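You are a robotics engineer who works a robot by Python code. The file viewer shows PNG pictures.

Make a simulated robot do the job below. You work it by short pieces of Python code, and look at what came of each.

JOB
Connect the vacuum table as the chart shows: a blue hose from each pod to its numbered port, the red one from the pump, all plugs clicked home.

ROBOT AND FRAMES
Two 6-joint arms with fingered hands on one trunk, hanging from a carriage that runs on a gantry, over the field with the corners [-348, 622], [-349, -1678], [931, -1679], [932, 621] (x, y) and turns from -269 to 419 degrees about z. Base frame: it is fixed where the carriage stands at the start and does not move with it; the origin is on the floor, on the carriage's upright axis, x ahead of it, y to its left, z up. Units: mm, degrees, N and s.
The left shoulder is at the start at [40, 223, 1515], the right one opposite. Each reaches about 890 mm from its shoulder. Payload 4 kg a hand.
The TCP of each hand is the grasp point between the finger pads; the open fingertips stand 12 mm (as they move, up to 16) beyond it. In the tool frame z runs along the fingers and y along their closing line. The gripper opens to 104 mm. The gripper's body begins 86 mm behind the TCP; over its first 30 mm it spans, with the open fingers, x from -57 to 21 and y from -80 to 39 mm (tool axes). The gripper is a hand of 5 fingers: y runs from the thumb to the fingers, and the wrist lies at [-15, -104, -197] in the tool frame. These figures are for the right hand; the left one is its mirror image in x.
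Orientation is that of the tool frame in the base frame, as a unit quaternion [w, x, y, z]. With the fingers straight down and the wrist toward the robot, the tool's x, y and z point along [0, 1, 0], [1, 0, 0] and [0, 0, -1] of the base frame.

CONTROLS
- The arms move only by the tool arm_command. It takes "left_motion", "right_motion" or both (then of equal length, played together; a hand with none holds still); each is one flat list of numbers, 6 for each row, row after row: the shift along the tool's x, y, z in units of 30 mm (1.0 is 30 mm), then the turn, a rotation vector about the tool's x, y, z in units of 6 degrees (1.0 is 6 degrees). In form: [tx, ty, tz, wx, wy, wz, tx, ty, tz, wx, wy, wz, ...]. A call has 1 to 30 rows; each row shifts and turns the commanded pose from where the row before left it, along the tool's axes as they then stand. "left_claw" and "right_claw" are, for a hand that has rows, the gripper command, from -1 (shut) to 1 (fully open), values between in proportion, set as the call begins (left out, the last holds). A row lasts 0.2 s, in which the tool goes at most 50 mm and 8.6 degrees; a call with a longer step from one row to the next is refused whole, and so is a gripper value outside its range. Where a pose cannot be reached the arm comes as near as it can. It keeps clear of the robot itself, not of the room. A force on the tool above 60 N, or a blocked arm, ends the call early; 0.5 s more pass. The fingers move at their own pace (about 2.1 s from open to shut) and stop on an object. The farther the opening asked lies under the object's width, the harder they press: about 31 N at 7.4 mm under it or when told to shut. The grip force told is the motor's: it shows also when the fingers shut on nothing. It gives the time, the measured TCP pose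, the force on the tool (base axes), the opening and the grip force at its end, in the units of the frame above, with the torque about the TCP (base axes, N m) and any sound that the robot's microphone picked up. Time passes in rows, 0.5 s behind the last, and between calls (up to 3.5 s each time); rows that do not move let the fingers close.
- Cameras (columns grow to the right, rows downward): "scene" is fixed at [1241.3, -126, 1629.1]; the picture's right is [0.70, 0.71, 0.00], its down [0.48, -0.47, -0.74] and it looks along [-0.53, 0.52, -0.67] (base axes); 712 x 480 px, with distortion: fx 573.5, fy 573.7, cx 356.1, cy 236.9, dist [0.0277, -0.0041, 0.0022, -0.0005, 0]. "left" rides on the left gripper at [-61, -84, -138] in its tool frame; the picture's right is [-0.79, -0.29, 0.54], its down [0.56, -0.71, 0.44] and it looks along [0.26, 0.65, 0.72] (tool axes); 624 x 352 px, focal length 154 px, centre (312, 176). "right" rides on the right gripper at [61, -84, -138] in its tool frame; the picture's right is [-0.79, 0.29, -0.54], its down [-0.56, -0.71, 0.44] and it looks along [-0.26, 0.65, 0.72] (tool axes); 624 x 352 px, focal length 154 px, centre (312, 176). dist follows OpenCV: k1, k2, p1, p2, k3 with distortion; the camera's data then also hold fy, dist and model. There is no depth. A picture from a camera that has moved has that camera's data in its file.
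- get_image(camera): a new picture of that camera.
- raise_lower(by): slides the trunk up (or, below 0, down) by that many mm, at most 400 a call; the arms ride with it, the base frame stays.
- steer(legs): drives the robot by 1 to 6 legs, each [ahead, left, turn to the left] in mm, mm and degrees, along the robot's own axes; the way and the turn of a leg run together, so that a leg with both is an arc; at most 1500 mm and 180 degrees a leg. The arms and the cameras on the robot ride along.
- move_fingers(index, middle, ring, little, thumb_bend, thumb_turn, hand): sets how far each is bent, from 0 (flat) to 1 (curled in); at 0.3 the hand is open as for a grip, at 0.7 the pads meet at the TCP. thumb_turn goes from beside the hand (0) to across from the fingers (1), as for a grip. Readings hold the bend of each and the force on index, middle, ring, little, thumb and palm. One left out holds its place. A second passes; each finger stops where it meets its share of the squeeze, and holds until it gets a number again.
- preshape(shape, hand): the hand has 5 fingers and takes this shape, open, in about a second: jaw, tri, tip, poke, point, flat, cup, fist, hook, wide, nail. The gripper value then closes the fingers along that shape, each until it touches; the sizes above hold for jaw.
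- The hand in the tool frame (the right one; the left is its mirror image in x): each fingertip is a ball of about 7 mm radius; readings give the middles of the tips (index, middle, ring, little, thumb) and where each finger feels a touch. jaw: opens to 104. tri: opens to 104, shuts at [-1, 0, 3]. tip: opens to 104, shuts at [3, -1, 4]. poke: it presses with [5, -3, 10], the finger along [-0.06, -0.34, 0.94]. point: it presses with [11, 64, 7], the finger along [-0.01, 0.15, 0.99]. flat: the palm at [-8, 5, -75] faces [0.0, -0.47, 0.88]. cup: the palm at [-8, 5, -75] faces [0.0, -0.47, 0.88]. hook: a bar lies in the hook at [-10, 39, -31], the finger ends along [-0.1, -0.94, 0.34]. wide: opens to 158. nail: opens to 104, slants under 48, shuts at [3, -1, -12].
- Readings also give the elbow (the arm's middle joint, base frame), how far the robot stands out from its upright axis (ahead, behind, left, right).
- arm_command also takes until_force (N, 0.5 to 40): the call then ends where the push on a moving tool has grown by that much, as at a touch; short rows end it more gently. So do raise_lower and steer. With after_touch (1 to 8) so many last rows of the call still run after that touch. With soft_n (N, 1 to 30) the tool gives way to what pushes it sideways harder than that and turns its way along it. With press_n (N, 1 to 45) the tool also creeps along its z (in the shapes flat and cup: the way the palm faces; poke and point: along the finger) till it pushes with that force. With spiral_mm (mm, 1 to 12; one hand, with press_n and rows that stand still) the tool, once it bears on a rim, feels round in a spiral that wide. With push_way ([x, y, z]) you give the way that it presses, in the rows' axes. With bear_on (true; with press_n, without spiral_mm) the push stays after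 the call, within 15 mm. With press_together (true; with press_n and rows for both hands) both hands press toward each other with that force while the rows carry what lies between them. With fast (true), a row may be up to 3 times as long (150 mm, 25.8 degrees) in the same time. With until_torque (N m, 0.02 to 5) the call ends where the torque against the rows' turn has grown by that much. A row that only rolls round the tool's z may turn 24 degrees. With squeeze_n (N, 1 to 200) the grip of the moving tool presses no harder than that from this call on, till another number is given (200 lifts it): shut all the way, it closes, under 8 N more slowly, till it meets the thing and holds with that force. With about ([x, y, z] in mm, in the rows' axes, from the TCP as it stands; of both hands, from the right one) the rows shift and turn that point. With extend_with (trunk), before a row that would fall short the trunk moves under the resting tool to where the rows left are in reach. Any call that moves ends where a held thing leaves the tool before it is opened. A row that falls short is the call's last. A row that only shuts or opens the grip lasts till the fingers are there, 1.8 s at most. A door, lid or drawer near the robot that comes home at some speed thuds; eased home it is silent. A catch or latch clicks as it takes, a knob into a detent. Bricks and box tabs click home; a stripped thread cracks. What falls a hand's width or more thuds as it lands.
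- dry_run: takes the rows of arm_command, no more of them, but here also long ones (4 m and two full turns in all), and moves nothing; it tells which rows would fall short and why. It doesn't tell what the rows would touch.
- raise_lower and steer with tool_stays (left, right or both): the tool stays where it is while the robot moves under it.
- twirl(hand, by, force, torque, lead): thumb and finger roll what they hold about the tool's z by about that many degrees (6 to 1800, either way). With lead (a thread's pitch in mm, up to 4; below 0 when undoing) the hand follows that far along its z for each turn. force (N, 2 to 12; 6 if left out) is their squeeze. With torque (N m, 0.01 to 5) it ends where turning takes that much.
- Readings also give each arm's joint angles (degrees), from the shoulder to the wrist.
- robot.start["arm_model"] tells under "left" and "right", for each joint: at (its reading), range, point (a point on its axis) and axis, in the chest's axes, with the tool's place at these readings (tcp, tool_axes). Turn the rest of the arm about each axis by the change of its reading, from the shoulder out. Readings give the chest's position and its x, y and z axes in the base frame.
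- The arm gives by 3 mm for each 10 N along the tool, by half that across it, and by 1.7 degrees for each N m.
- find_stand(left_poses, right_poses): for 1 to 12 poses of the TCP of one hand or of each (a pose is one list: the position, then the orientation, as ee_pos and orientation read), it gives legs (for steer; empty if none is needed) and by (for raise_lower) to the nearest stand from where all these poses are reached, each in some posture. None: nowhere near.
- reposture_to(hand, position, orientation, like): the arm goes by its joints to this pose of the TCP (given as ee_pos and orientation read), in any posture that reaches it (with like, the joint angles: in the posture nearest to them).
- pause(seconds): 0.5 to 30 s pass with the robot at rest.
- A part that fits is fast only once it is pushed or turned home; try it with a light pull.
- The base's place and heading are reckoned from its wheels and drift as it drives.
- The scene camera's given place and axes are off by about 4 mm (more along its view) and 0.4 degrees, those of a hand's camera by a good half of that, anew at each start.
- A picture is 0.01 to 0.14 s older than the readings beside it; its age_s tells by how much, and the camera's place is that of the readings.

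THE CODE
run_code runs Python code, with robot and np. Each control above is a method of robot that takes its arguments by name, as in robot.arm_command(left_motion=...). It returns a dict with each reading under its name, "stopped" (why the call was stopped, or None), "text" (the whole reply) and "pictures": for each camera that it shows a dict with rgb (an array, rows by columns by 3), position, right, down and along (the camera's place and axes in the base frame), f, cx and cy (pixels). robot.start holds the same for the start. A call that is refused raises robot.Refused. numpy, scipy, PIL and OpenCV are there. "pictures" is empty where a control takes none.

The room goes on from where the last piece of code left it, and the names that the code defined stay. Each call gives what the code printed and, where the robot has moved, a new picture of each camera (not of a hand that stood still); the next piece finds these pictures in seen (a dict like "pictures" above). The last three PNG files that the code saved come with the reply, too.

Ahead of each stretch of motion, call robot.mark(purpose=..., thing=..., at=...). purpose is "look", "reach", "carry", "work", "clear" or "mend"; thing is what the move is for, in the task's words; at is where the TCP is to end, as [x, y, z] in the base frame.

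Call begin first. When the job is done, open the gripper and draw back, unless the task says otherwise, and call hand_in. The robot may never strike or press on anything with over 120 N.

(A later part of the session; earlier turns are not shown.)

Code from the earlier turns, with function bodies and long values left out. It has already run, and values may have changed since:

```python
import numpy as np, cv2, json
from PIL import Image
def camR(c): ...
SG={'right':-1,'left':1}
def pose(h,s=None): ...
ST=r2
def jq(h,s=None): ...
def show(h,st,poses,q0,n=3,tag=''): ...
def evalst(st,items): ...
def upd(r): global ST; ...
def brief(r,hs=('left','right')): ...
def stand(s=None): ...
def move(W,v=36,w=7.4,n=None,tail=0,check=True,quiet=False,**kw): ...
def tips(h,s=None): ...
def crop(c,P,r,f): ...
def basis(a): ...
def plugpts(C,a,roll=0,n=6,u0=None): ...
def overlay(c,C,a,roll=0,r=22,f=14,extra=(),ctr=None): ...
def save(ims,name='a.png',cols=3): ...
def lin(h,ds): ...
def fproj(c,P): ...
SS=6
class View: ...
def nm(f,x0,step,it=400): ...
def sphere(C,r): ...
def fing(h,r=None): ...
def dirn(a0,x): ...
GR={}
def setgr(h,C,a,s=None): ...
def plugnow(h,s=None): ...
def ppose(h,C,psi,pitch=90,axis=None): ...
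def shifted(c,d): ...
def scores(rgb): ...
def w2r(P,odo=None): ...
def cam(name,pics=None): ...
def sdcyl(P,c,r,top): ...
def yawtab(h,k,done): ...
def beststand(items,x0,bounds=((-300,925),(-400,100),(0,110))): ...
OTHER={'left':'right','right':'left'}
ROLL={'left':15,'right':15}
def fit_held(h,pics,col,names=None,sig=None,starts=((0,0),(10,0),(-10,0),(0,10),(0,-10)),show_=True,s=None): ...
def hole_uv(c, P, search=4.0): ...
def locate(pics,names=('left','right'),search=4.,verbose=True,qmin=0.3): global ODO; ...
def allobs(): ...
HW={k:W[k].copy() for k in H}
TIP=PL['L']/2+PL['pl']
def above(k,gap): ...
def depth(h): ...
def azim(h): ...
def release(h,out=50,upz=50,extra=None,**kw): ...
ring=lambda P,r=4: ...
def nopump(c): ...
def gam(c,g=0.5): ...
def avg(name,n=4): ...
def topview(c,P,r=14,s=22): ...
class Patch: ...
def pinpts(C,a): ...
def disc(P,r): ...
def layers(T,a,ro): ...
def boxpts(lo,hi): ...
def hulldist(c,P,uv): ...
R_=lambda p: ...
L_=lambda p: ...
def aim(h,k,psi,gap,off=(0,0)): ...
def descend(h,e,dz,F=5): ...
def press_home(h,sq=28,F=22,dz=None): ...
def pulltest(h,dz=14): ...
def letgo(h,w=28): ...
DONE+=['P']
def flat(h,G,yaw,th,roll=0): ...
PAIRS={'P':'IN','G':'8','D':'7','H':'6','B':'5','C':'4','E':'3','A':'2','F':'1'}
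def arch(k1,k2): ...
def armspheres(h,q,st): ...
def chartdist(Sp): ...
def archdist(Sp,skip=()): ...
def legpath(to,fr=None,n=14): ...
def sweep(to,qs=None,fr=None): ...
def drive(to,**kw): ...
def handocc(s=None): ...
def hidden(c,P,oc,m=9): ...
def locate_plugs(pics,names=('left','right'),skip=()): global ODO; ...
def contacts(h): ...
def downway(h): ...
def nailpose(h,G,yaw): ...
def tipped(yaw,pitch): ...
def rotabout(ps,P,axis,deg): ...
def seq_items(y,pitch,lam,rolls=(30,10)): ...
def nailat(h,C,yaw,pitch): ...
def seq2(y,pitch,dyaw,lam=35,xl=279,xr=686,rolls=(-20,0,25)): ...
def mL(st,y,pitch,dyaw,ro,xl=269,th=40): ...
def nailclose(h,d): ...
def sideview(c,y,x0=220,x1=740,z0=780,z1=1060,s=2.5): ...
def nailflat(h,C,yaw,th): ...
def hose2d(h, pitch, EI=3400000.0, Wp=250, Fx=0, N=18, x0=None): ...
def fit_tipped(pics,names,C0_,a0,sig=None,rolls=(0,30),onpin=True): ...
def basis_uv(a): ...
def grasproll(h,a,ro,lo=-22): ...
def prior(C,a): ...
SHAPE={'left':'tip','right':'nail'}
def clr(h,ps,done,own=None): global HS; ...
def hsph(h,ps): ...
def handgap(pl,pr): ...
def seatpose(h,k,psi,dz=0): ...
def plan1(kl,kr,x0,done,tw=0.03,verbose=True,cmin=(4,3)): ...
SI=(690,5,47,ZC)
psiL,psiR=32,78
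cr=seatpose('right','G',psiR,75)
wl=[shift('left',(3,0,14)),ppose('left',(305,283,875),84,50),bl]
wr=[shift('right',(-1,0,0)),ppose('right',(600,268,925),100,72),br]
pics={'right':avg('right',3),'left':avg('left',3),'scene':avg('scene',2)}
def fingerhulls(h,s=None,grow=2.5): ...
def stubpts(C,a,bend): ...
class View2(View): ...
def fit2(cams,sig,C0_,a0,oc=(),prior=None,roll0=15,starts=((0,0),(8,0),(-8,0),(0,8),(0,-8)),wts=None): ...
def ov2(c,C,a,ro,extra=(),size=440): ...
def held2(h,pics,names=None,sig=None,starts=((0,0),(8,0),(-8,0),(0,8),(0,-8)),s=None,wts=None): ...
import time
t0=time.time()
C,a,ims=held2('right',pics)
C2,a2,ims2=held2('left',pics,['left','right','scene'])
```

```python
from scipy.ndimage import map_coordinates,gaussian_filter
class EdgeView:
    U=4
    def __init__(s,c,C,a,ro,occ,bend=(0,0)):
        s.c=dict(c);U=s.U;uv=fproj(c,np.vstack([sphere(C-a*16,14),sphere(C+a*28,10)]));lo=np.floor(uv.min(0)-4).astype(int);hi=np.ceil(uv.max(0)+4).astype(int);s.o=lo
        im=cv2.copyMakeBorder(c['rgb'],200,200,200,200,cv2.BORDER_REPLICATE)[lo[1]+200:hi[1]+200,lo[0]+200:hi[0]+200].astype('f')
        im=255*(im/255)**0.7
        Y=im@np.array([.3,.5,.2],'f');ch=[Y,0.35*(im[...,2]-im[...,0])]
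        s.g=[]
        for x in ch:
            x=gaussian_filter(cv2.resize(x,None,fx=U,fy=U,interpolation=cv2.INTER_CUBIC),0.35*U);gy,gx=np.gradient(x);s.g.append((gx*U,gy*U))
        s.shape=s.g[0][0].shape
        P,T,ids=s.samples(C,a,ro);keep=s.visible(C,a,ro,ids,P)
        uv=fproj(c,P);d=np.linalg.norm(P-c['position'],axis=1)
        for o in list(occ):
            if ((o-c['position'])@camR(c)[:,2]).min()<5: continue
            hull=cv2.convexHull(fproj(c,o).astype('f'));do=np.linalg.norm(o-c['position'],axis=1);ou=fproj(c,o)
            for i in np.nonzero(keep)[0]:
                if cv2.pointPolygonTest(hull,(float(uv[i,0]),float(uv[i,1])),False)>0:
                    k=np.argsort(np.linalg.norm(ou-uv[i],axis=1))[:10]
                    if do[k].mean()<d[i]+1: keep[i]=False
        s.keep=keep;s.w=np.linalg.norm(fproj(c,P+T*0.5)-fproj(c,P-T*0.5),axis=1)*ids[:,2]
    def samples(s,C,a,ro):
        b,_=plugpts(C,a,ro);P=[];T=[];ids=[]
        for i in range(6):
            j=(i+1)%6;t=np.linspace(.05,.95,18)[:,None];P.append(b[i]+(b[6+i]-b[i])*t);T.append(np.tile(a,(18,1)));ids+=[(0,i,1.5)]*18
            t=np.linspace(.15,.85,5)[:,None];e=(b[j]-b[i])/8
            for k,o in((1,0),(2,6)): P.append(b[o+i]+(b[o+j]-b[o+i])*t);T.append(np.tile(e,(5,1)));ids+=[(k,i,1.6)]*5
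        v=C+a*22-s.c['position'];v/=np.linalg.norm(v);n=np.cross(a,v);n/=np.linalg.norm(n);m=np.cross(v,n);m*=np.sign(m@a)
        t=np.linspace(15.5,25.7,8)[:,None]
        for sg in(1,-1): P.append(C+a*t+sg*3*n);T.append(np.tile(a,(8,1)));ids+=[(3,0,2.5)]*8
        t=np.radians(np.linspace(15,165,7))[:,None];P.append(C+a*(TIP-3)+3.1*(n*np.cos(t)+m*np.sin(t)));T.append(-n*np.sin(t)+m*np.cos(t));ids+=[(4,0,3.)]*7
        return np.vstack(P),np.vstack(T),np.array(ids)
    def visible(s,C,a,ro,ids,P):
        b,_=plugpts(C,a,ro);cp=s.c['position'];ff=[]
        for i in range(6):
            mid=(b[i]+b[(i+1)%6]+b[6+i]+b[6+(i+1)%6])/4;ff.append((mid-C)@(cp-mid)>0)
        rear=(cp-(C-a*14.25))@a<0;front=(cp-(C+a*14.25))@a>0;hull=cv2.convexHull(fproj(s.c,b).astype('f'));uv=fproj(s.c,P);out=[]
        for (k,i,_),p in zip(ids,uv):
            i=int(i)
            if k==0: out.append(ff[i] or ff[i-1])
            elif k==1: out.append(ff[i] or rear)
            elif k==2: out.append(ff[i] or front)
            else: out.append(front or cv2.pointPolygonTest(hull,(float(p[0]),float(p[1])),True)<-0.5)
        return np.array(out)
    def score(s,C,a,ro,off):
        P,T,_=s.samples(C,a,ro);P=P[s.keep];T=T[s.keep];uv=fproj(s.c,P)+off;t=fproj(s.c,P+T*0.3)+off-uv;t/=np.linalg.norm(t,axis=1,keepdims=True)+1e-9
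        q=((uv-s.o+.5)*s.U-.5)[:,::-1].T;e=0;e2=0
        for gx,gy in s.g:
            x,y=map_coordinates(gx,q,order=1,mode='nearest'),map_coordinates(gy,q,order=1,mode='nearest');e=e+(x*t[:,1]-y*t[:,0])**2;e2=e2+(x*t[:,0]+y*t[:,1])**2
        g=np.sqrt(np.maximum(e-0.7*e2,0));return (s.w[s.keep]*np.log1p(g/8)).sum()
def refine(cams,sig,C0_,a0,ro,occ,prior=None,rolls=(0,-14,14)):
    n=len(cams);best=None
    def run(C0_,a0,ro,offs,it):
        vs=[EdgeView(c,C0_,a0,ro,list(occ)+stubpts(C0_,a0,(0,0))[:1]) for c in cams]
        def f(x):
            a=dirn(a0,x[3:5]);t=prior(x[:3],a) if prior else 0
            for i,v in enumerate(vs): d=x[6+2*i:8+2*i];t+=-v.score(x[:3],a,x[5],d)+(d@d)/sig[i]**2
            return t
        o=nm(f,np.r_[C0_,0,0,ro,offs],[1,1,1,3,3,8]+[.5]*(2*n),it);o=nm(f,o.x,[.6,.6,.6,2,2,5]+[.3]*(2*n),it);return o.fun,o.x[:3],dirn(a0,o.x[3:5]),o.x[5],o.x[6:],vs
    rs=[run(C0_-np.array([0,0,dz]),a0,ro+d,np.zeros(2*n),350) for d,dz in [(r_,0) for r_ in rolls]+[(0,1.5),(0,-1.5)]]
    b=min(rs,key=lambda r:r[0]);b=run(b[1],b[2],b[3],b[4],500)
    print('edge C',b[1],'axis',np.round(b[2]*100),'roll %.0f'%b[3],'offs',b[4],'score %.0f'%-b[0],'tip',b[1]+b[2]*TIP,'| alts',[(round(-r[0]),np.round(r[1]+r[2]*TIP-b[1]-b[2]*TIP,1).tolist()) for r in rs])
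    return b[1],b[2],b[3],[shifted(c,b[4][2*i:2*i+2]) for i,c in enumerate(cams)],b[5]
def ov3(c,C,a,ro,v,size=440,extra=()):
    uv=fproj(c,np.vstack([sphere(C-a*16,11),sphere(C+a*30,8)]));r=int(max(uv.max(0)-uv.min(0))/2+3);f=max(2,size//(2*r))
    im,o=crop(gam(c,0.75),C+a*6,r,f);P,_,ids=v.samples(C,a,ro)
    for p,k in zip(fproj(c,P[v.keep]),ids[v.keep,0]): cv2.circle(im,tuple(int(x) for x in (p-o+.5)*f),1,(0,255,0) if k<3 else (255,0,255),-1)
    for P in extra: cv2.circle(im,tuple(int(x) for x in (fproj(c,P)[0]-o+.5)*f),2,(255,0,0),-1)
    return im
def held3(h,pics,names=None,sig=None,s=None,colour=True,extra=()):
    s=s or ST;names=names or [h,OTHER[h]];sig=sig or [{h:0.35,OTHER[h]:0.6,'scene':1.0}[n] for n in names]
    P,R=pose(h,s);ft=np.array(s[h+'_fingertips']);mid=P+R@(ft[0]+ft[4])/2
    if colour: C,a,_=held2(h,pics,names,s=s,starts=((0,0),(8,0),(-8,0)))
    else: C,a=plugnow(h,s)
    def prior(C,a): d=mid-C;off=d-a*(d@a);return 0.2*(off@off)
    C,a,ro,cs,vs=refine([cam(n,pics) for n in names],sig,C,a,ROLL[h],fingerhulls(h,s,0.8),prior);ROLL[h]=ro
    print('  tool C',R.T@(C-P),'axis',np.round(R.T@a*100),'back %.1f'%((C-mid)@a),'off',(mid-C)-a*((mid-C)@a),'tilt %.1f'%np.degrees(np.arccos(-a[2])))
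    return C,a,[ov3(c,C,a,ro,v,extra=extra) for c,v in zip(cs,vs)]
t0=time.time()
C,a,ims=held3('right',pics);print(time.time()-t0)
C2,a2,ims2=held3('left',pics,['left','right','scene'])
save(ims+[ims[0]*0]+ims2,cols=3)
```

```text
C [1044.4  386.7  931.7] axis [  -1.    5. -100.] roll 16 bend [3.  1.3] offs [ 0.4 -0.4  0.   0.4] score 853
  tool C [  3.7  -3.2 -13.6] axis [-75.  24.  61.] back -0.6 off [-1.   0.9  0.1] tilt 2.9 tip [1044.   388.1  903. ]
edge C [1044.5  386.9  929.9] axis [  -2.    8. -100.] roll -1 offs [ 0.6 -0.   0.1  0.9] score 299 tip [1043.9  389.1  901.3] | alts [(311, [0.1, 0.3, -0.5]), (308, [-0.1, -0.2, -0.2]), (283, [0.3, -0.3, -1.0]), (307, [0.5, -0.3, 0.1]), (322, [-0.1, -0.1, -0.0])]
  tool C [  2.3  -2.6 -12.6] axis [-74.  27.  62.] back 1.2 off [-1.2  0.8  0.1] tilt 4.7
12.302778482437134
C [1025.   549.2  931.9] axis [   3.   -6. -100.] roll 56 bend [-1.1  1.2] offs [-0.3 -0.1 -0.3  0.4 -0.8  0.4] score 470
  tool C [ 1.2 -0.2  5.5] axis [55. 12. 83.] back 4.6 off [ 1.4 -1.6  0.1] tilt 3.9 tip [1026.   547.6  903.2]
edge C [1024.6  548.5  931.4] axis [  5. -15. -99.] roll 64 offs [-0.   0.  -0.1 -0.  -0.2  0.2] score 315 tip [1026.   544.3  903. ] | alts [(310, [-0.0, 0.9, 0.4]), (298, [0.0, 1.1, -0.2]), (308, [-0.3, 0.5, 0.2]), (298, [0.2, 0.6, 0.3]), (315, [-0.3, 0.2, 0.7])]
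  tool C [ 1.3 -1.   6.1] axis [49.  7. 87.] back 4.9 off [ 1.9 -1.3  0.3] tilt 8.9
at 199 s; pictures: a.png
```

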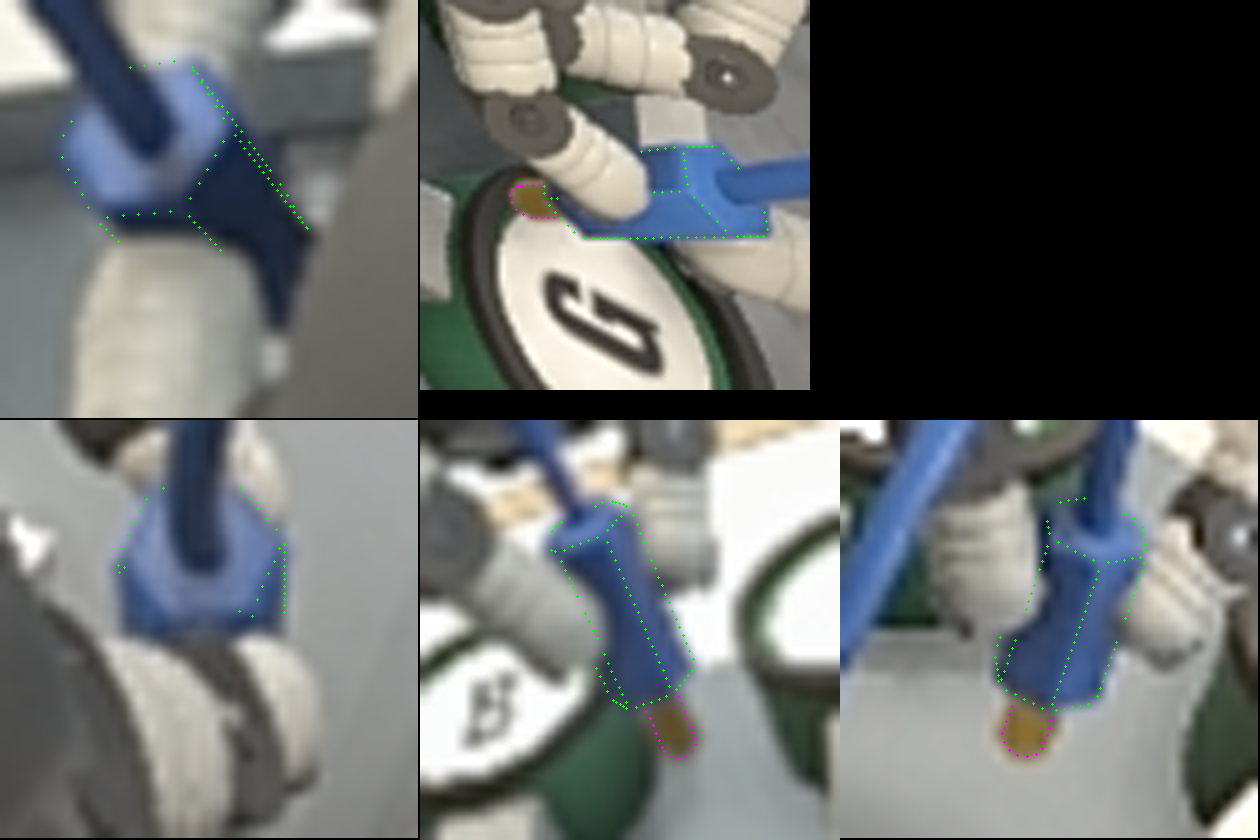

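```python
setgr('right',C,a);setgr('left',(C2),a2)
_init=EdgeView.__init__
def _init2(s,c,C,a,ro,occ,bend=(0,0)):
    _init(s,c,C,a,ro,occ);P,T,ids=s.samples(C,a,ro);vis=s.visible(C,a,ro,ids,P);uv=fproj(c,P)
    hull=cv2.convexHull(fproj(c,occ[-1]).astype('f'))
    for i in np.nonzero((ids[:,0]==1)&vis)[0]:
        if cv2.pointPolygonTest(hull,(float(uv[i,0]),float(uv[i,1])),True)<-0.7: s.keep[i]=True
EdgeView.__init__=_init2
def fingerhulls(h,s=None,grow=2.5):
    s=s or ST;P,R=pose(h,s);ft=np.array(s[h+'_fingertips']);m=np.array([-SG[h],1,1]);i,t=ft[0],ft[4]
    if SHAPE[h]=='nail':
        segs=[(i,7,i+m*[1,18,-8],7.5),(i+m*[1,18,-8],7.5,i+m*[2,28,-24],9),(t,7,t+m*[0,-20,-4],8.5),(t+m*[0,-20,-4],8.5,m*[0,-40,-55],12)]
    else:
        segs=[(i,7,i+m*[1,12,-14],7.5),(i+m*[1,12,-14],7.5,i+m*[2,20,-38],9),(t,7,t+m*[0,-8,-19],8.5),(t+m*[0,-8,-19],8.5,t+m*[-1,-17,-55],12)]
    segs+=[(m*[0,-36,-52],14,m*[3,-48,-88],19)]
    return [np.vstack([sphere(P+R@a,ra+grow),sphere(P+R@b,rb+grow)]) for a,ra,b,rb in segs]
print('clear',clr('right',seatpose('right','G',psiR),DONE,'G'))
T=above('G',7);hp=ppose('right',T,psiR)
robot.mark(purpose='carry',thing='blue hose plug to pod G',at=np.round(hp[0]).tolist())
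move({'right':[hp]},v=20);fing('right')
pics={'right':avg('right',3),'left':avg('left',3)}
locate(pics)
C,a,ims=held3('right',pics,extra=ring(w2r(HW['G']),4.2) if False else [w2r(HW['G'])]);print('tip-hole',C+a*TIP-w2r(HW['G']))
save(ims+[crop(cam('left',pics),w2r(HW['G'])+[0,0,12],22,10)[0]])
```

```text
clear 4.540856070032232
t 199.8 stopped: None | base [686.6, 3.0, 47.2] chest [687.5, 2.7, 1329.6]
  right pos [1043.7, 392.1, 865.4] F [-0.2, 0.0, -0.7] M [0.0, 0.0, -0.02] w 7.0 grip 17.9 ff [19.3, 0.1, 0.1, 0.0, 18.3, 0.0] q [ 29.6 -10.8  65.5  38.9 -86.2  -1.9]
   > left_touch: [[-5.6, 7.3, 3.8], -, -, -, [-2.1, -7.4, 3.4]]
   > right_touch: [[4.5, 5.1, -12.1], -, -, -, [1.9, -9.0, -12.4]]
   > right joints allow a turn about the tool's z of: [20.0, -30.0]
right tips [  7.4   7.7 -11.9] [  0.9 -12.5 -13. ] bend [0.75, 1.0, 1.0, 1.0, 0.5, 1.0] ff [19.3, 0.1, 0.1, 0.0, 18.3, 0.0] w 7.0 grip 17.9 ['right_touch: [[4.5, 5.1, -12.1], -, -, -, [1.9, -9.0, -12.4]]']
ODO [0.69, 1.38, -0.32] l4(-0.6,0.8) l5(-0.1,0.6) l6(0.1,0.4) l7(0.2,0.4) l8(0.4,-0.0) lD(1.4,0.5) lG(0.2,-1.5) r1(0.9,-0.5) r2(0.6,-0.3) r3(0.2,-0.2) r4(0.0,-0.2) r6(-0.1,-0.1) rA(1.3,-1.0) rC(-0.1,-0.7) rD(-0.4,-0.3) rE(0.5,-0.1) rF(-0.0,-0.3)
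C [1051.3  390.3  877.9] axis [  -2.   -4. -100.] roll -15 bend [0.7 1.8] offs [ 0.1  0.1  0.7 -0.3] score 517
  tool C [  4.2  -3.4 -13.8] axis [-74.  22.  64.] back -1.1 off [-0.8  1.  -0. ] tilt 2.8 tip [1050.7  389.1  849.2]
edge C [1051.3  390.4  875.3] axis [   0.   -5. -100.] roll -3 offs [ 0.2 -0.1  0.   0.7] score 259 tip [1051.4  388.9  846.6] | alts [(244, [-1.2, 2.6, 1.8]), (205, [-0.6, 1.6, 0.0]), (272, [0.0, -0.0, 0.0]), (265, [-0.3, 0.9, -0.0]), (242, [1.4, 0.0, 3.1])]
  tool C [  2.3  -2.7 -12.1] axis [-76.  22.  62.] back 1.6 off [-0.8  0.8 -0. ] tilt 2.9
tip-hole [ 1.  -1.9  6.7]
at 200 s; pictures: scene, right, a.png
```

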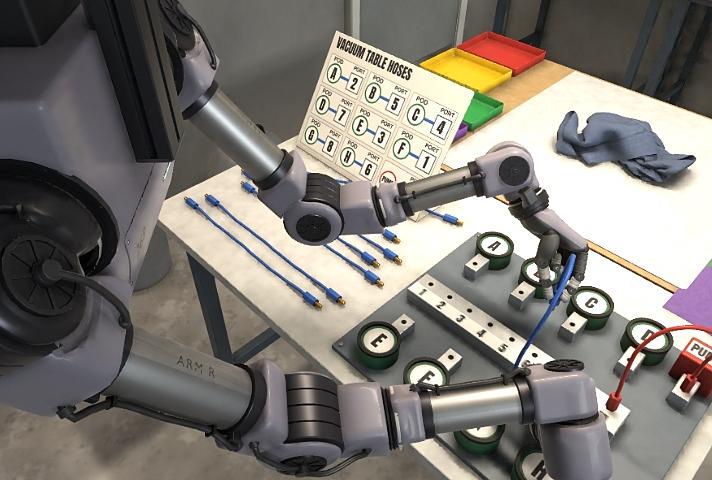

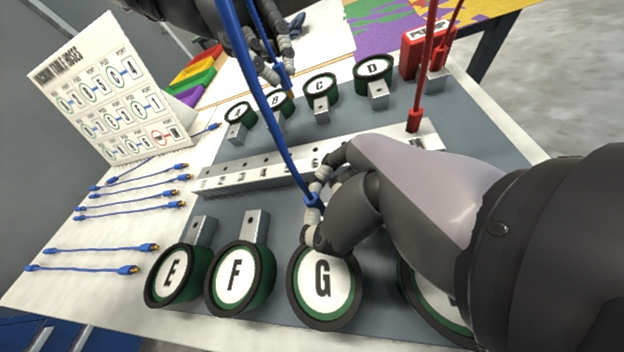

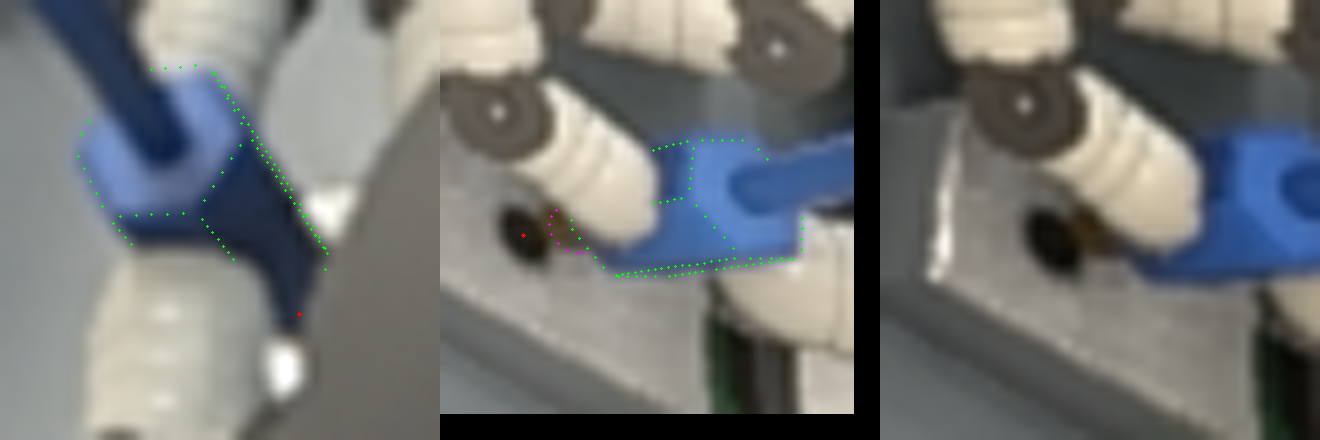

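```python
old=GR['right'];setgr('right',C,a);at=0.75*GR['right'][1]+0.25*old[1];GR['right']=(GR['right'][0],at/np.linalg.norm(at))
robot.mark(purpose='work',thing='blue hose plug into pod G',at=np.round(seatpose('right','G',psiR)[0]).tolist())
e=aim('right','G',psiR,3.5);print(e)
r=descend('right',e,11)
pics={'right':avg('right',2),'left':avg('left',2)}
C,a=plugnow('right')
save([ov2(cam(n,pics),C,a,ROLL['right']) for n in('right','left')])
```

```text
[ 1.2 -1.2 -1.1]
t 202.1 stopped: stopped in row 5 (right hand): the force on the tool changed by as much as was asked; the commanded pose now lies on the row's line, as far along as the tool got | base [686.6, 3.0, 47.2] chest [687.6, 2.8, 1329.5]
  right pos [1043.0, 392.1, 860.6] F [0.4, -0.1, 1.3] M [0.01, 0.0, -0.02] w 7.3 grip 17.2 ff [19.8, 0.1, 0.0, 0.0, 18.3, 0.1] q [ 28.9 -10.3  65.2  40.5 -84.6  -3.8]
   > left_touch: [[-5.8, 6.8, 4.9], -, -, -, [-0.9, -7.1, 3.0]]
   > right_touch: [[5.2, 5.7, -11.7], -, -, -, [2.1, -8.9, -12.6]]
   > right joints allow a turn about the tool's z of: [20.0, -30.0]
   > stopped in row 5 (right hand): the force on the tool changed by as much as was asked; the commanded pose now lies on the row's line, as far along as the tool got
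right tips [  7.4   7.7 -11.9] [  1.6 -12.9 -12.6] bend [0.75, 1.0, 1.0, 1.0, 0.5, 1.0] ff [19.8, 0.1, 0.0, 0.0, 18.3, 0.1] w 7.3 grip 17.2 ['right_touch: [[5.2, 5.7, -11.7], -, -, -, [2.1, -8.9, -12.6]]']
depth -1.9 tip xy [1050.7  389.9]
at 202 s; pictures: scene, right, a.png
```

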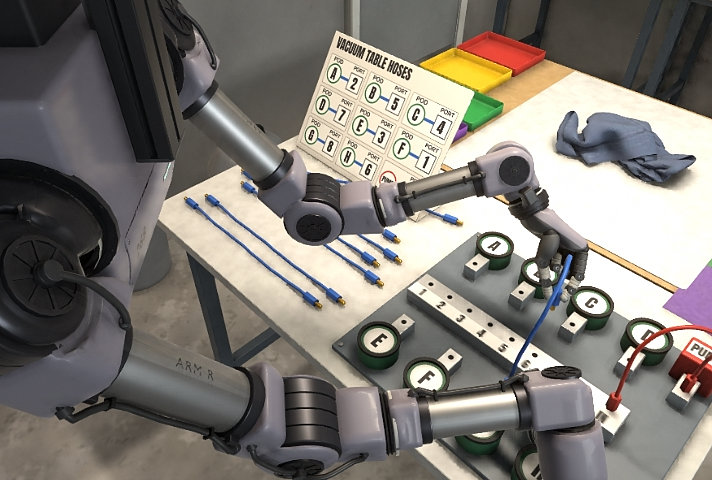

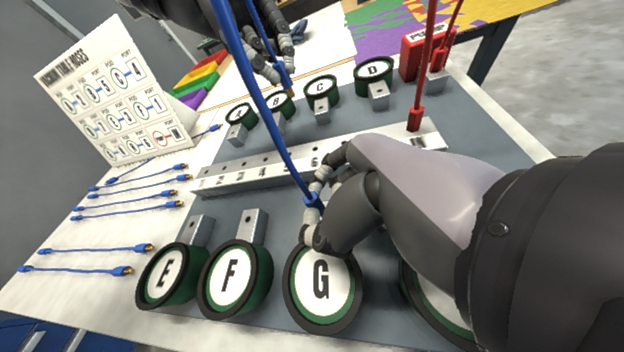

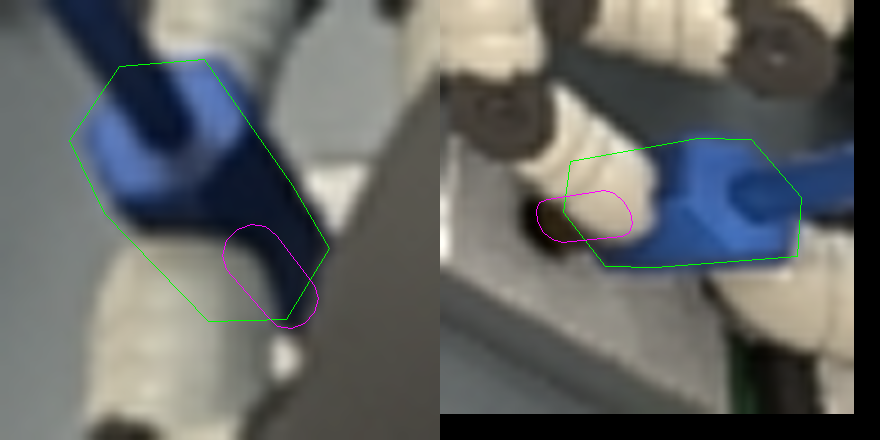

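```python
pics={'right':avg('right',4),'left':avg('left',4)}
C,a,ims=held3('right',pics,colour=False,extra=[w2r(HW['G'])]);print('tip-hole',C+a*TIP-w2r(HW['G']))
cL=cam('left',pics);print(cL['position'],cam('right',pics)['position'])
im,o=crop(gam(cL,0.55),w2r(HW['G'])+[0,0,4],12,18)
save(ims+[im])
```

```text
edge C [1050.1  391.2  869.6] axis [  -2.    6. -100.] roll -0 offs [ 0.3 -0.1 -0.1  1. ] score 254 tip [1049.5  392.8  840.9] | alts [(257, [1.5, -2.9, 0.2]), (251, [1.6, -3.1, 0.4]), (205, [1.1, -2.9, 0.1]), (249, [2.1, -2.9, -0.1]), (261, [-0.0, -0.2, 0.2])]
  tool C [  2.2  -1.5 -11.2] axis [-72.  28.  64.] back 2.6 off [-0.8 -0.2  0. ] tilt 3.5
tip-hole [-0.9  2.   1.1]
[ 954.3  533.2 1092.4] [1097.2  328.6 1010.4]
at 202 s; pictures: a.png
```

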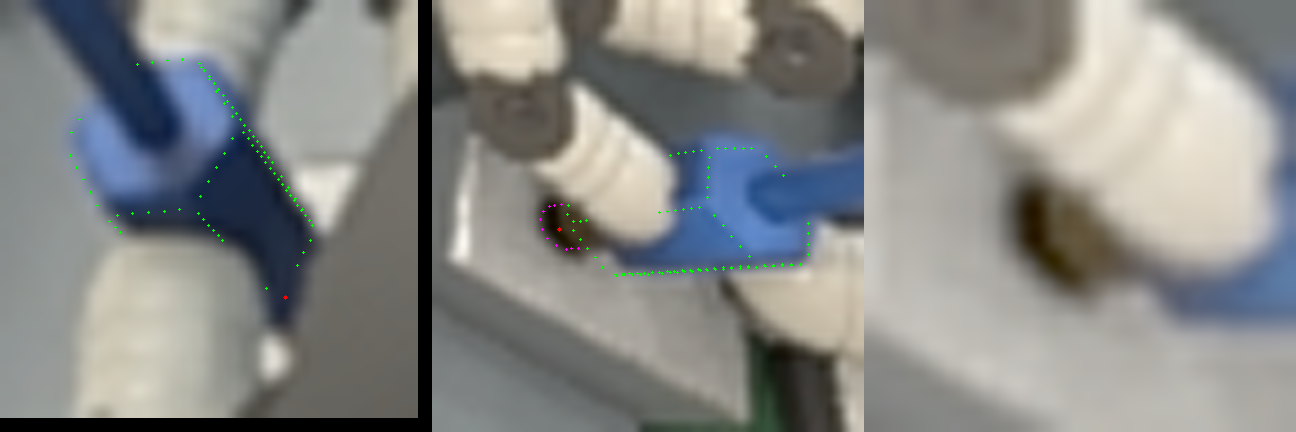

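```python
r=upd(robot.arm_command(right_motion=lin('right',[(-0.35,0.5,0)]*3+[(0,0,0)]*4),press_n=2,push_way=downway('right'),right_claw=-1,squeeze_n=22));brief(r,['right']);fing('right')
C,a=plugnow('right');print('depth %.1f'%depth('right'),C+a*TIP-w2r(HW['G']))
pics={'right':avg('right',3),'left':avg('left',3)}
save([crop(gam(cam('left',pics),0.55),w2r(HW['G'])+[0,0,4],12,18)[0],ov2(cam('right',pics),C,a,0)])
```

```text
t 203.7 stopped: None | base [686.6, 3.0, 47.2] chest [687.5, 2.7, 1329.5]
  right pos [1041.3, 393.1, 859.1] F [0.0, -0.5, 2.1] M [-0.01, -0.02, -0.02] w 7.1 grip 22.1 ff [20.8, 0.0, 0.0, 0.1, 19.9, 0.0] q [ 28.8 -10.5  65.3  40.3 -84.5  -3.7]
   > left_touch: [[-5.4, 6.6, 4.1], -, -, -, [-0.4, -6.8, 3.5]]
   > right_touch: [[6.3, 5.0, -11.7], -, -, -, [1.4, -7.9, -12.5]]
   > right joints allow a turn about the tool's z of: [20.0, -30.0]
right tips [  7.4   7.7 -11.9] [  0.1 -14.1 -13.3] bend [0.75, 1.0, 1.0, 1.0, 0.5, 1.0] ff [20.8, 0.0, 0.0, 0.1, 19.9, 0.0] w 7.1 grip 22.1 ['right_touch: [[6.3, 5.0, -11.7], -, -, -, [1.4, -7.9, -12.5]]']
depth -0.4 [-1.4  0.   0.4]
at 204 s; pictures: scene, a.png
```

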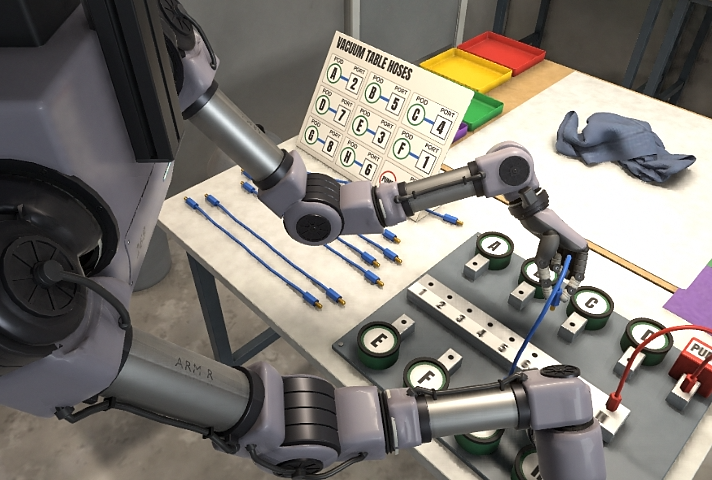

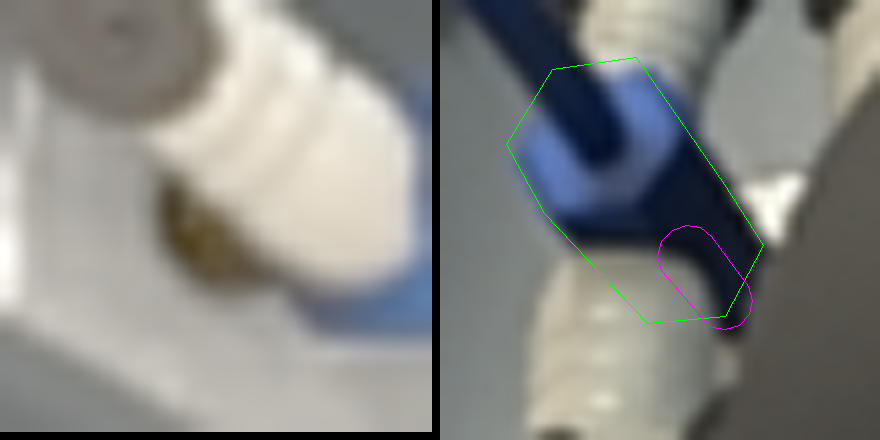

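```python
r=upd(robot.arm_command(right_motion=lin('right',[(0.3,0,-1.5)]+[(0,0,-1.5)]*5),until_force=5));brief(r,['right']);fing('right')
C,a=plugnow('right');print('depth %.1f'%depth('right'),C+a*TIP-w2r(HW['G']))
pics={'right':avg('right',3),'left':avg('left',3)}
C,a,ims=held3('right',pics,colour=False,extra=[w2r(HW['G'])]);print('tip-hole',C+a*TIP-w2r(HW['G']))
save(ims+[crop(gam(cam('left',pics),0.55),w2r(HW['G'])+[0,0,4],12,18)[0]])
```

```text
t 205.3 stopped: None | base [686.6, 3.0, 47.2] chest [687.5, 2.9, 1329.6]
  right pos [1041.5, 393.8, 852.5] F [-0.8, -0.6, 4.4] M [0.03, 0.01, 0.01] w 7.1 grip 22.5 ff [23.1, 0.0, 0.1, 0.1, 20.9, 0.0] q [ 29.4 -10.3  62.9  40.8 -83.2  -5. ]
   > left_touch: [[-5.0, 7.1, 4.0], -, -, -, [-0.8, -6.9, 3.6]]
   > right_touch: [[5.2, 5.3, -11.3], -, -, -, [1.4, -8.5, -12.3]]
   > right joints allow a turn about the tool's z of: [20.0, -30.0]
right tips [  7.4   7.7 -11.9] [  0.2 -13.3 -13.6] bend [0.75, 1.0, 1.0, 1.0, 0.5, 1.0] ff [23.1, 0.0, 0.1, 0.1, 20.9, 0.0] w 7.1 grip 22.5 ['right_touch: [[5.2, 5.3, -11.3], -, -, -, [1.4, -8.5, -12.3]]']
depth 6.3 [-1.3  0.9 -6.3]
edge C [1050.   391.9  861.4] axis [   2.   -3. -100.] roll -1 offs [ 0.3 -0.2  0.4  0.9] score 247 tip [1050.5  391.   832.6] | alts [(254, [-0.1, 0.1, 0.1]), (249, [-0.0, 0.0, 0.3]), (211, [-0.7, -0.8, 0.4]), (248, [0.0, 0.1, 0.1]), (257, [-0.1, 0.0, 0.0])]
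  tool C [  1.1  -2.2 -12.2] axis [-77.  20.  61.] back 2.6 off [-1.2  0.2 -0. ] tilt 1.9
tip-hole [ 0.1  0.2 -7.2]
at 205 s; pictures: scene, right, a.png
```

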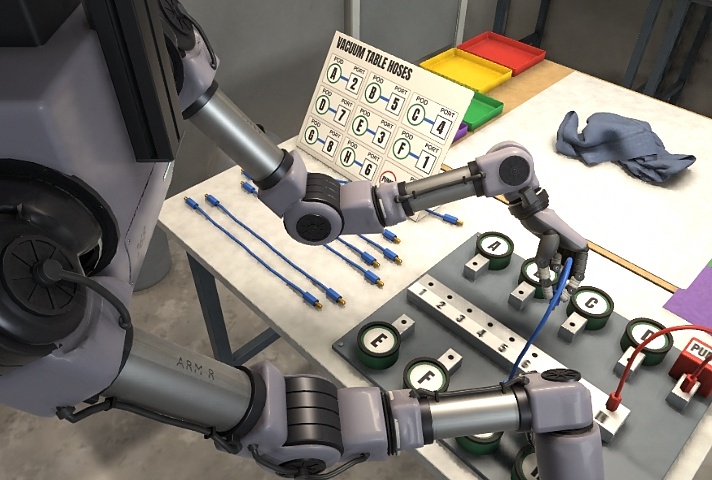

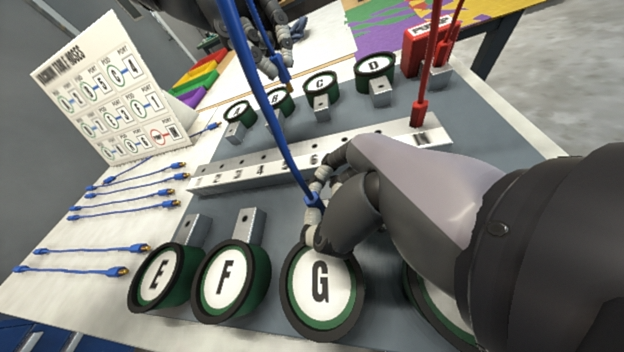

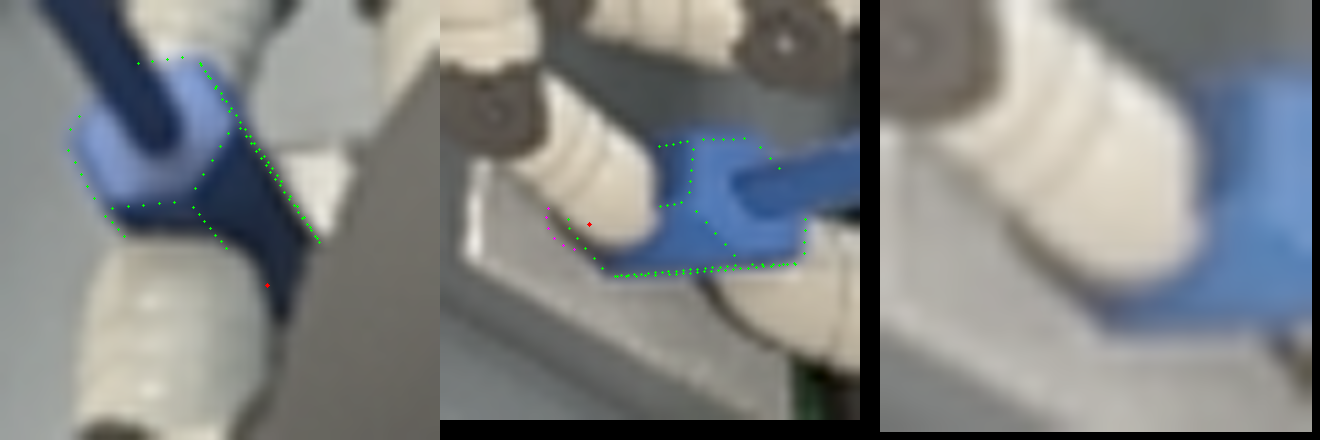

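```python
setgr('right',C,a)
r=press_home('right',sq=28,F=20)
```

```text
t 207.8 stopped: stopped in row 9 (right hand): the force on the tool changed by as much as was asked; the commanded pose now lies on the row's line, as far along as the tool got | base [686.7, 3.0, 47.2] chest [687.6, 2.9, 1329.4]
  right pos [1041.4, 394.6, 845.0] F [-2.3, -1.4, 5.6] M [-0.02, 0.0, -0.04] w 6.5 grip 28.1 ff [27.2, 0.0, 0.0, 0.0, 26.4, 0.0] q [ 29.5 -10.2  61.4  41.1 -82.   -6.1]
   > left_touch: [[-5.1, 6.6, 4.5], -, -, -, [-1.1, -7.0, 2.7]]
   > right_touch: [[4.5, 4.2, -10.5], -, -, -, [-1.0, -9.4, -12.7]]
   > right joints allow a turn about the tool's z of: [30.0, -30.0]
   > heard: snap
   > stopped in row 9 (right hand): the force on the tool changed by as much as was asked; the commanded pose now lies on the row's line, as far along as the tool got
right tips [  6.7   6.9 -12.7] [ -1.1 -14.2 -14.1] bend [0.75, 1.0, 1.0, 1.0, 0.5, 1.0] ff [27.2, 0.0, 0.0, 0.0, 26.4, 0.0] w 6.5 grip 28.1 ['right_touch: [[4.5, 4.2, -10.5], -, -, -, [-1.0, -9.4, -12.7]]']
depth 14.7
at 208 s; pictures: scene, right
```

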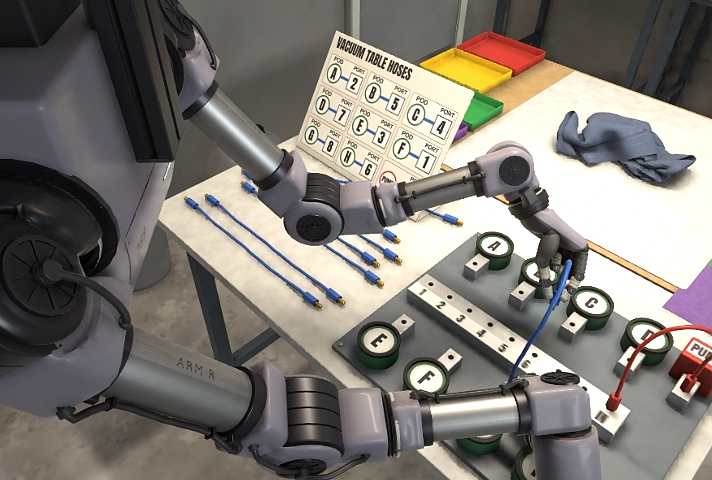

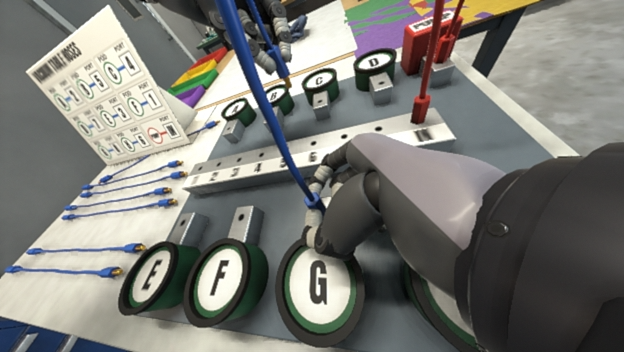

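```python
def pulltest2(h,pull=6.):
    f0=ST[h+'_contact_force'][2];dz=(f0+pull)*0.47+1.0;d0=depth(h)
    r=upd(robot.arm_command(**{h+'_motion':lin(h,[(0,0,dz/3)]*3+[(0,0,0)]*2)}))
    print('pull %.1f mm: F'%dz,r[h+'_contact_force'],'depth %.1f -> %.1f'%(d0,depth(h)),'w',r[h+'_gripper_width'],[l for l in r['text'].split('\n') if 'heard' in l or 'left the tool' in l]);return r
r=pulltest2('right')
```

```text
pull 6.5 mm: F [0.3, 2.0, -7.7] depth 14.7 -> 12.6 w 4.4 []
at 209 s; pictures: scene
```

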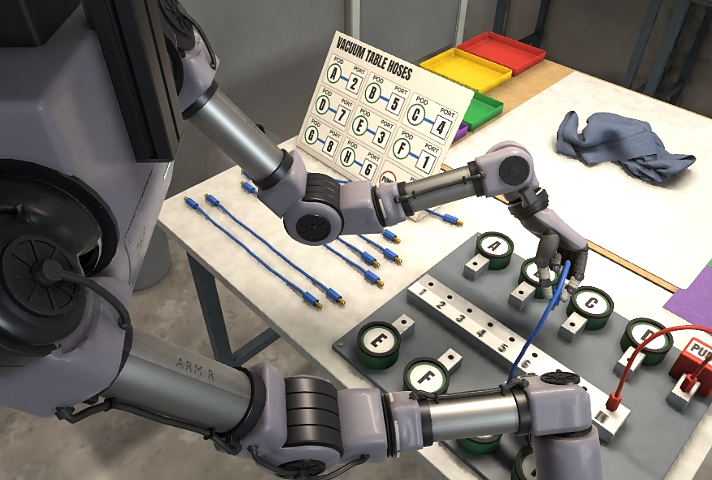

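```python
DONE.append('G');PAIRS
def camat(h,ps):
    c=cam(h,pics);P,R=pose(h,PICST);Pn,Rn=ps;T=Rn@R.T;c2=dict(c);c2['position']=Pn+T@(c['position']-P);c2['_R']=T@c['_R']
    for i,k in enumerate(('right','down','along')): c2[k]=c2['_R'][:,i]
    return c2
pics={'right':avg('right',2),'left':avg('left',2)};PICST=ST
for psi in (32,45,55,65):
    show('left',stand(),[pose('left'),seatpose('left','8',psi,45),seatpose('left','8',psi)],jq('left'),3,tag='psi %d clear %.0f'%(psi,clr('left',seatpose('left','8',psi),DONE,'8')))
P,R=pose('right');o=R@np.array([0,0,-1.]);o[2]=0;o/=np.linalg.norm(o);print(o)
for d,yaw in(((35,-10,25),0),((35,-30,30),10),((35,-30,30),20),((30,-50,30),20)):
    ps=rotabout((P+d,R),P+d,(0,0,1),yaw);c=camat('right',ps)
    print(d,yaw,c['position'],fproj(c,w2r(HW['8']))[0],fproj(c,w2r(HW['8'])+[0,0,45])[0],round(evalst(stand(),[('right',[ps],jq('right'))])[0],1),'gap',handgap(seatpose('left','8',55),ps),'clr',clr('right',ps,DONE))
```

```text
psi 32 clear 8 left (687.3, 2.6, 47.26534921121784, 1329.5) min margin 6.9 first [ 30.9  -2.1  79.1  29.3 -77.5  15. ] last [ 43.7 -13.3  42.8  22.5 -56.8  -5.2]
psi 45 clear 10 left (687.3, 2.6, 47.26534921121784, 1329.5) min margin 0.9 first [ 30.9  -2.1  79.1  29.3 -77.5  15. ] last [ 36.6 -16.4  52.8  10.1 -53.4  10.8]
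psi 55 clear 10 left (687.3, 2.6, 47.26534921121784, 1329.5) min margin -3.6 first [ 30.9  -2.1  79.1  29.3 -77.5  15. ] last [ 32.9 -19.   56.3  -0.8 -50.1  23.6]
psi 65 clear 10 left (687.3, 2.6, 47.26534921121784, 1329.5) min margin -50.0 first [ 30.9  -2.1  79.1  29.3 -77.5  15. ] last [ 30.3 -21.7  57.3 -13.  -46.9  37.9]
[ 1. -0.  0.]
(35, -10, 25) 0 [1131.7  319.3 1023.5] [351.6 142.2] [347.6 118.9] 9.5 gap 32.922511126410896 clr 13.214815655387042
(35, -30, 30) 10 [1141.9  309.9 1028.5] [365.6 137.4] [364.1 113.5] 7.1 gap 49.70510353820866 clr 13.574386594042863
(35, -30, 30) 20 [1150.1  322.2 1028.5] [381.2 141.5] [382.3 116.7] 6.5 gap 47.46183360418499 clr 16.74830627746867
(30, -50, 30) 20 [1145.1  302.2 1028.5] [386.8 131.8] [389. 106.] 5.1 gap 67.51069905665427 clr 12.300416741103561
at 209 s; pictures: none, as the robot has not moved
```

```python
PAIRS['G']='8' if 'G' not in PAIRS else PAIRS['G']
robot.mark(purpose='clear',thing='blue hose plug in pod G',at=[1072,350,875])
o=letgo('right',27);fing('right')
P,R=pose('right');psiL=40
wr=[(P+[26,-4,8],R),rotabout((P+[32,-45,28],R),P+[32,-45,28],(0,0,1),5)]
move({'right':wr},v=22,quiet=True)
hp=ppose('left',above('8',9),psiL)
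robot.mark(purpose='carry',thing='blue hose plug to port 8',at=np.round(hp[0]).tolist())
move({'left':[ppose('left',above('8',50)+[-25,12,0],psiL+2),hp]},v=26);fing('left')
pics={'right':avg('right',3),'left':avg('left',3),'scene':avg('scene',3)}
locate(pics)
Image.fromarray(np.vstack([pics['left']['rgb'],pics['right']['rgb']])).resize((1248,1408)).save('c.png')
C,a,ims=held3('left',pics,extra=[w2r(HW['8'])]);print('tip-hole',C+a*TIP-w2r(HW['8']))
save(ims+[crop(cam('scene',pics),w2r(HW['8'])+[0,0,12],22,10)[0]])
```

```text
open 27.5 211.3
right tips [  7.5  20.2 -12.6] [  0.3 -20.4 -13.5] bend [0.71, 0.93, 0.95, 0.96, 0.5, 1.0] ff [0.0, 0.0, 0.0, 0.0, 0.0, 0.0] w 27.5 grip 0.1 []
t 214.5 stopped: None | base [686.6, 3.0, 47.2] chest [687.6, 2.8, 1329.6]
  left pos [1128.2, 496.6, 881.7] F [0.6, 0.1, -0.6] M [0.0, -0.03, -0.04] w 8.1 grip 18.5 ff [17.9, 0.1, 0.1, 0.1, 17.8, 0.0] q [ 38.  -15.4  55.3  14.2 -59.5   6. ]
   > left_touch: [[-5.0, 7.2, 4.0], -, -, -, [-0.5, -8.1, 3.4]]
   > left joints allow a turn about the tool's z of: [40.0, -10.0]
left tips [-6.1  9.8  3.7] [  0.  -12.2   3.4] bend [0.68, 1.0, 1.0, 1.0, 0.66, 1.0] ff [17.9, 0.1, 0.1, 0.1, 17.8, 0.0] w 8.1 grip 18.5 ['left_touch: [[-5.0, 7.2, 4.0], -, -, -, [-0.5, -8.1, 3.4]]']
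ODO [0.21, 0.17, -0.15] l6(0.2,0.1) l7(0.3,0.2) lH(0.1,-0.2) r1(0.0,-0.0) r2(-0.3,0.1) r3(-0.2,-0.0) r4(-0.3,-0.0) r5(0.0,-0.1) r6(-0.1,-0.0) r7(-0.1,0.1) r8(-0.1,0.5) rB(0.1,-0.3) rC(-0.2,-0.3) rE(-0.6,0.3) rF(-0.6,0.1)
C [1128.9  494.1  878.3] axis [   2.    2. -100.] roll 63 bend [-2.1  0.7] offs [-0.1 -0.2 -0.2  0.5] score 392
  tool C [-0.3 -0.8  4.2] axis [49.  9. 87.] back 1.9 off [ 1.1 -1.7 -0. ] tilt 1.6 tip [1129.6  494.6  849.6]
edge C [1129.4  492.5  878.5] axis [   2.    1. -100.] roll 79 offs [-0.  -0.1 -0.5  0.4] score 202 tip [1130.1  492.7  849.8] | alts [(182, [-0.6, -0.8, -0.8]), (191, [-0.8, 1.3, -0.5]), (192, [-0.1, 0.0, 0.0]), (184, [-0.6, 0.2, -1.3]), (186, [-0.5, -0.2, -0.6])]
  tool C [-1.8 -1.5  4.8] axis [48.  9. 87.] back 1.7 off [ 0.6 -0.1  0. ] tilt 1.3
tip-hole [-0.6 -2.3  9.9]
at 215 s; pictures: scene, right, left, c.png, a.png
```

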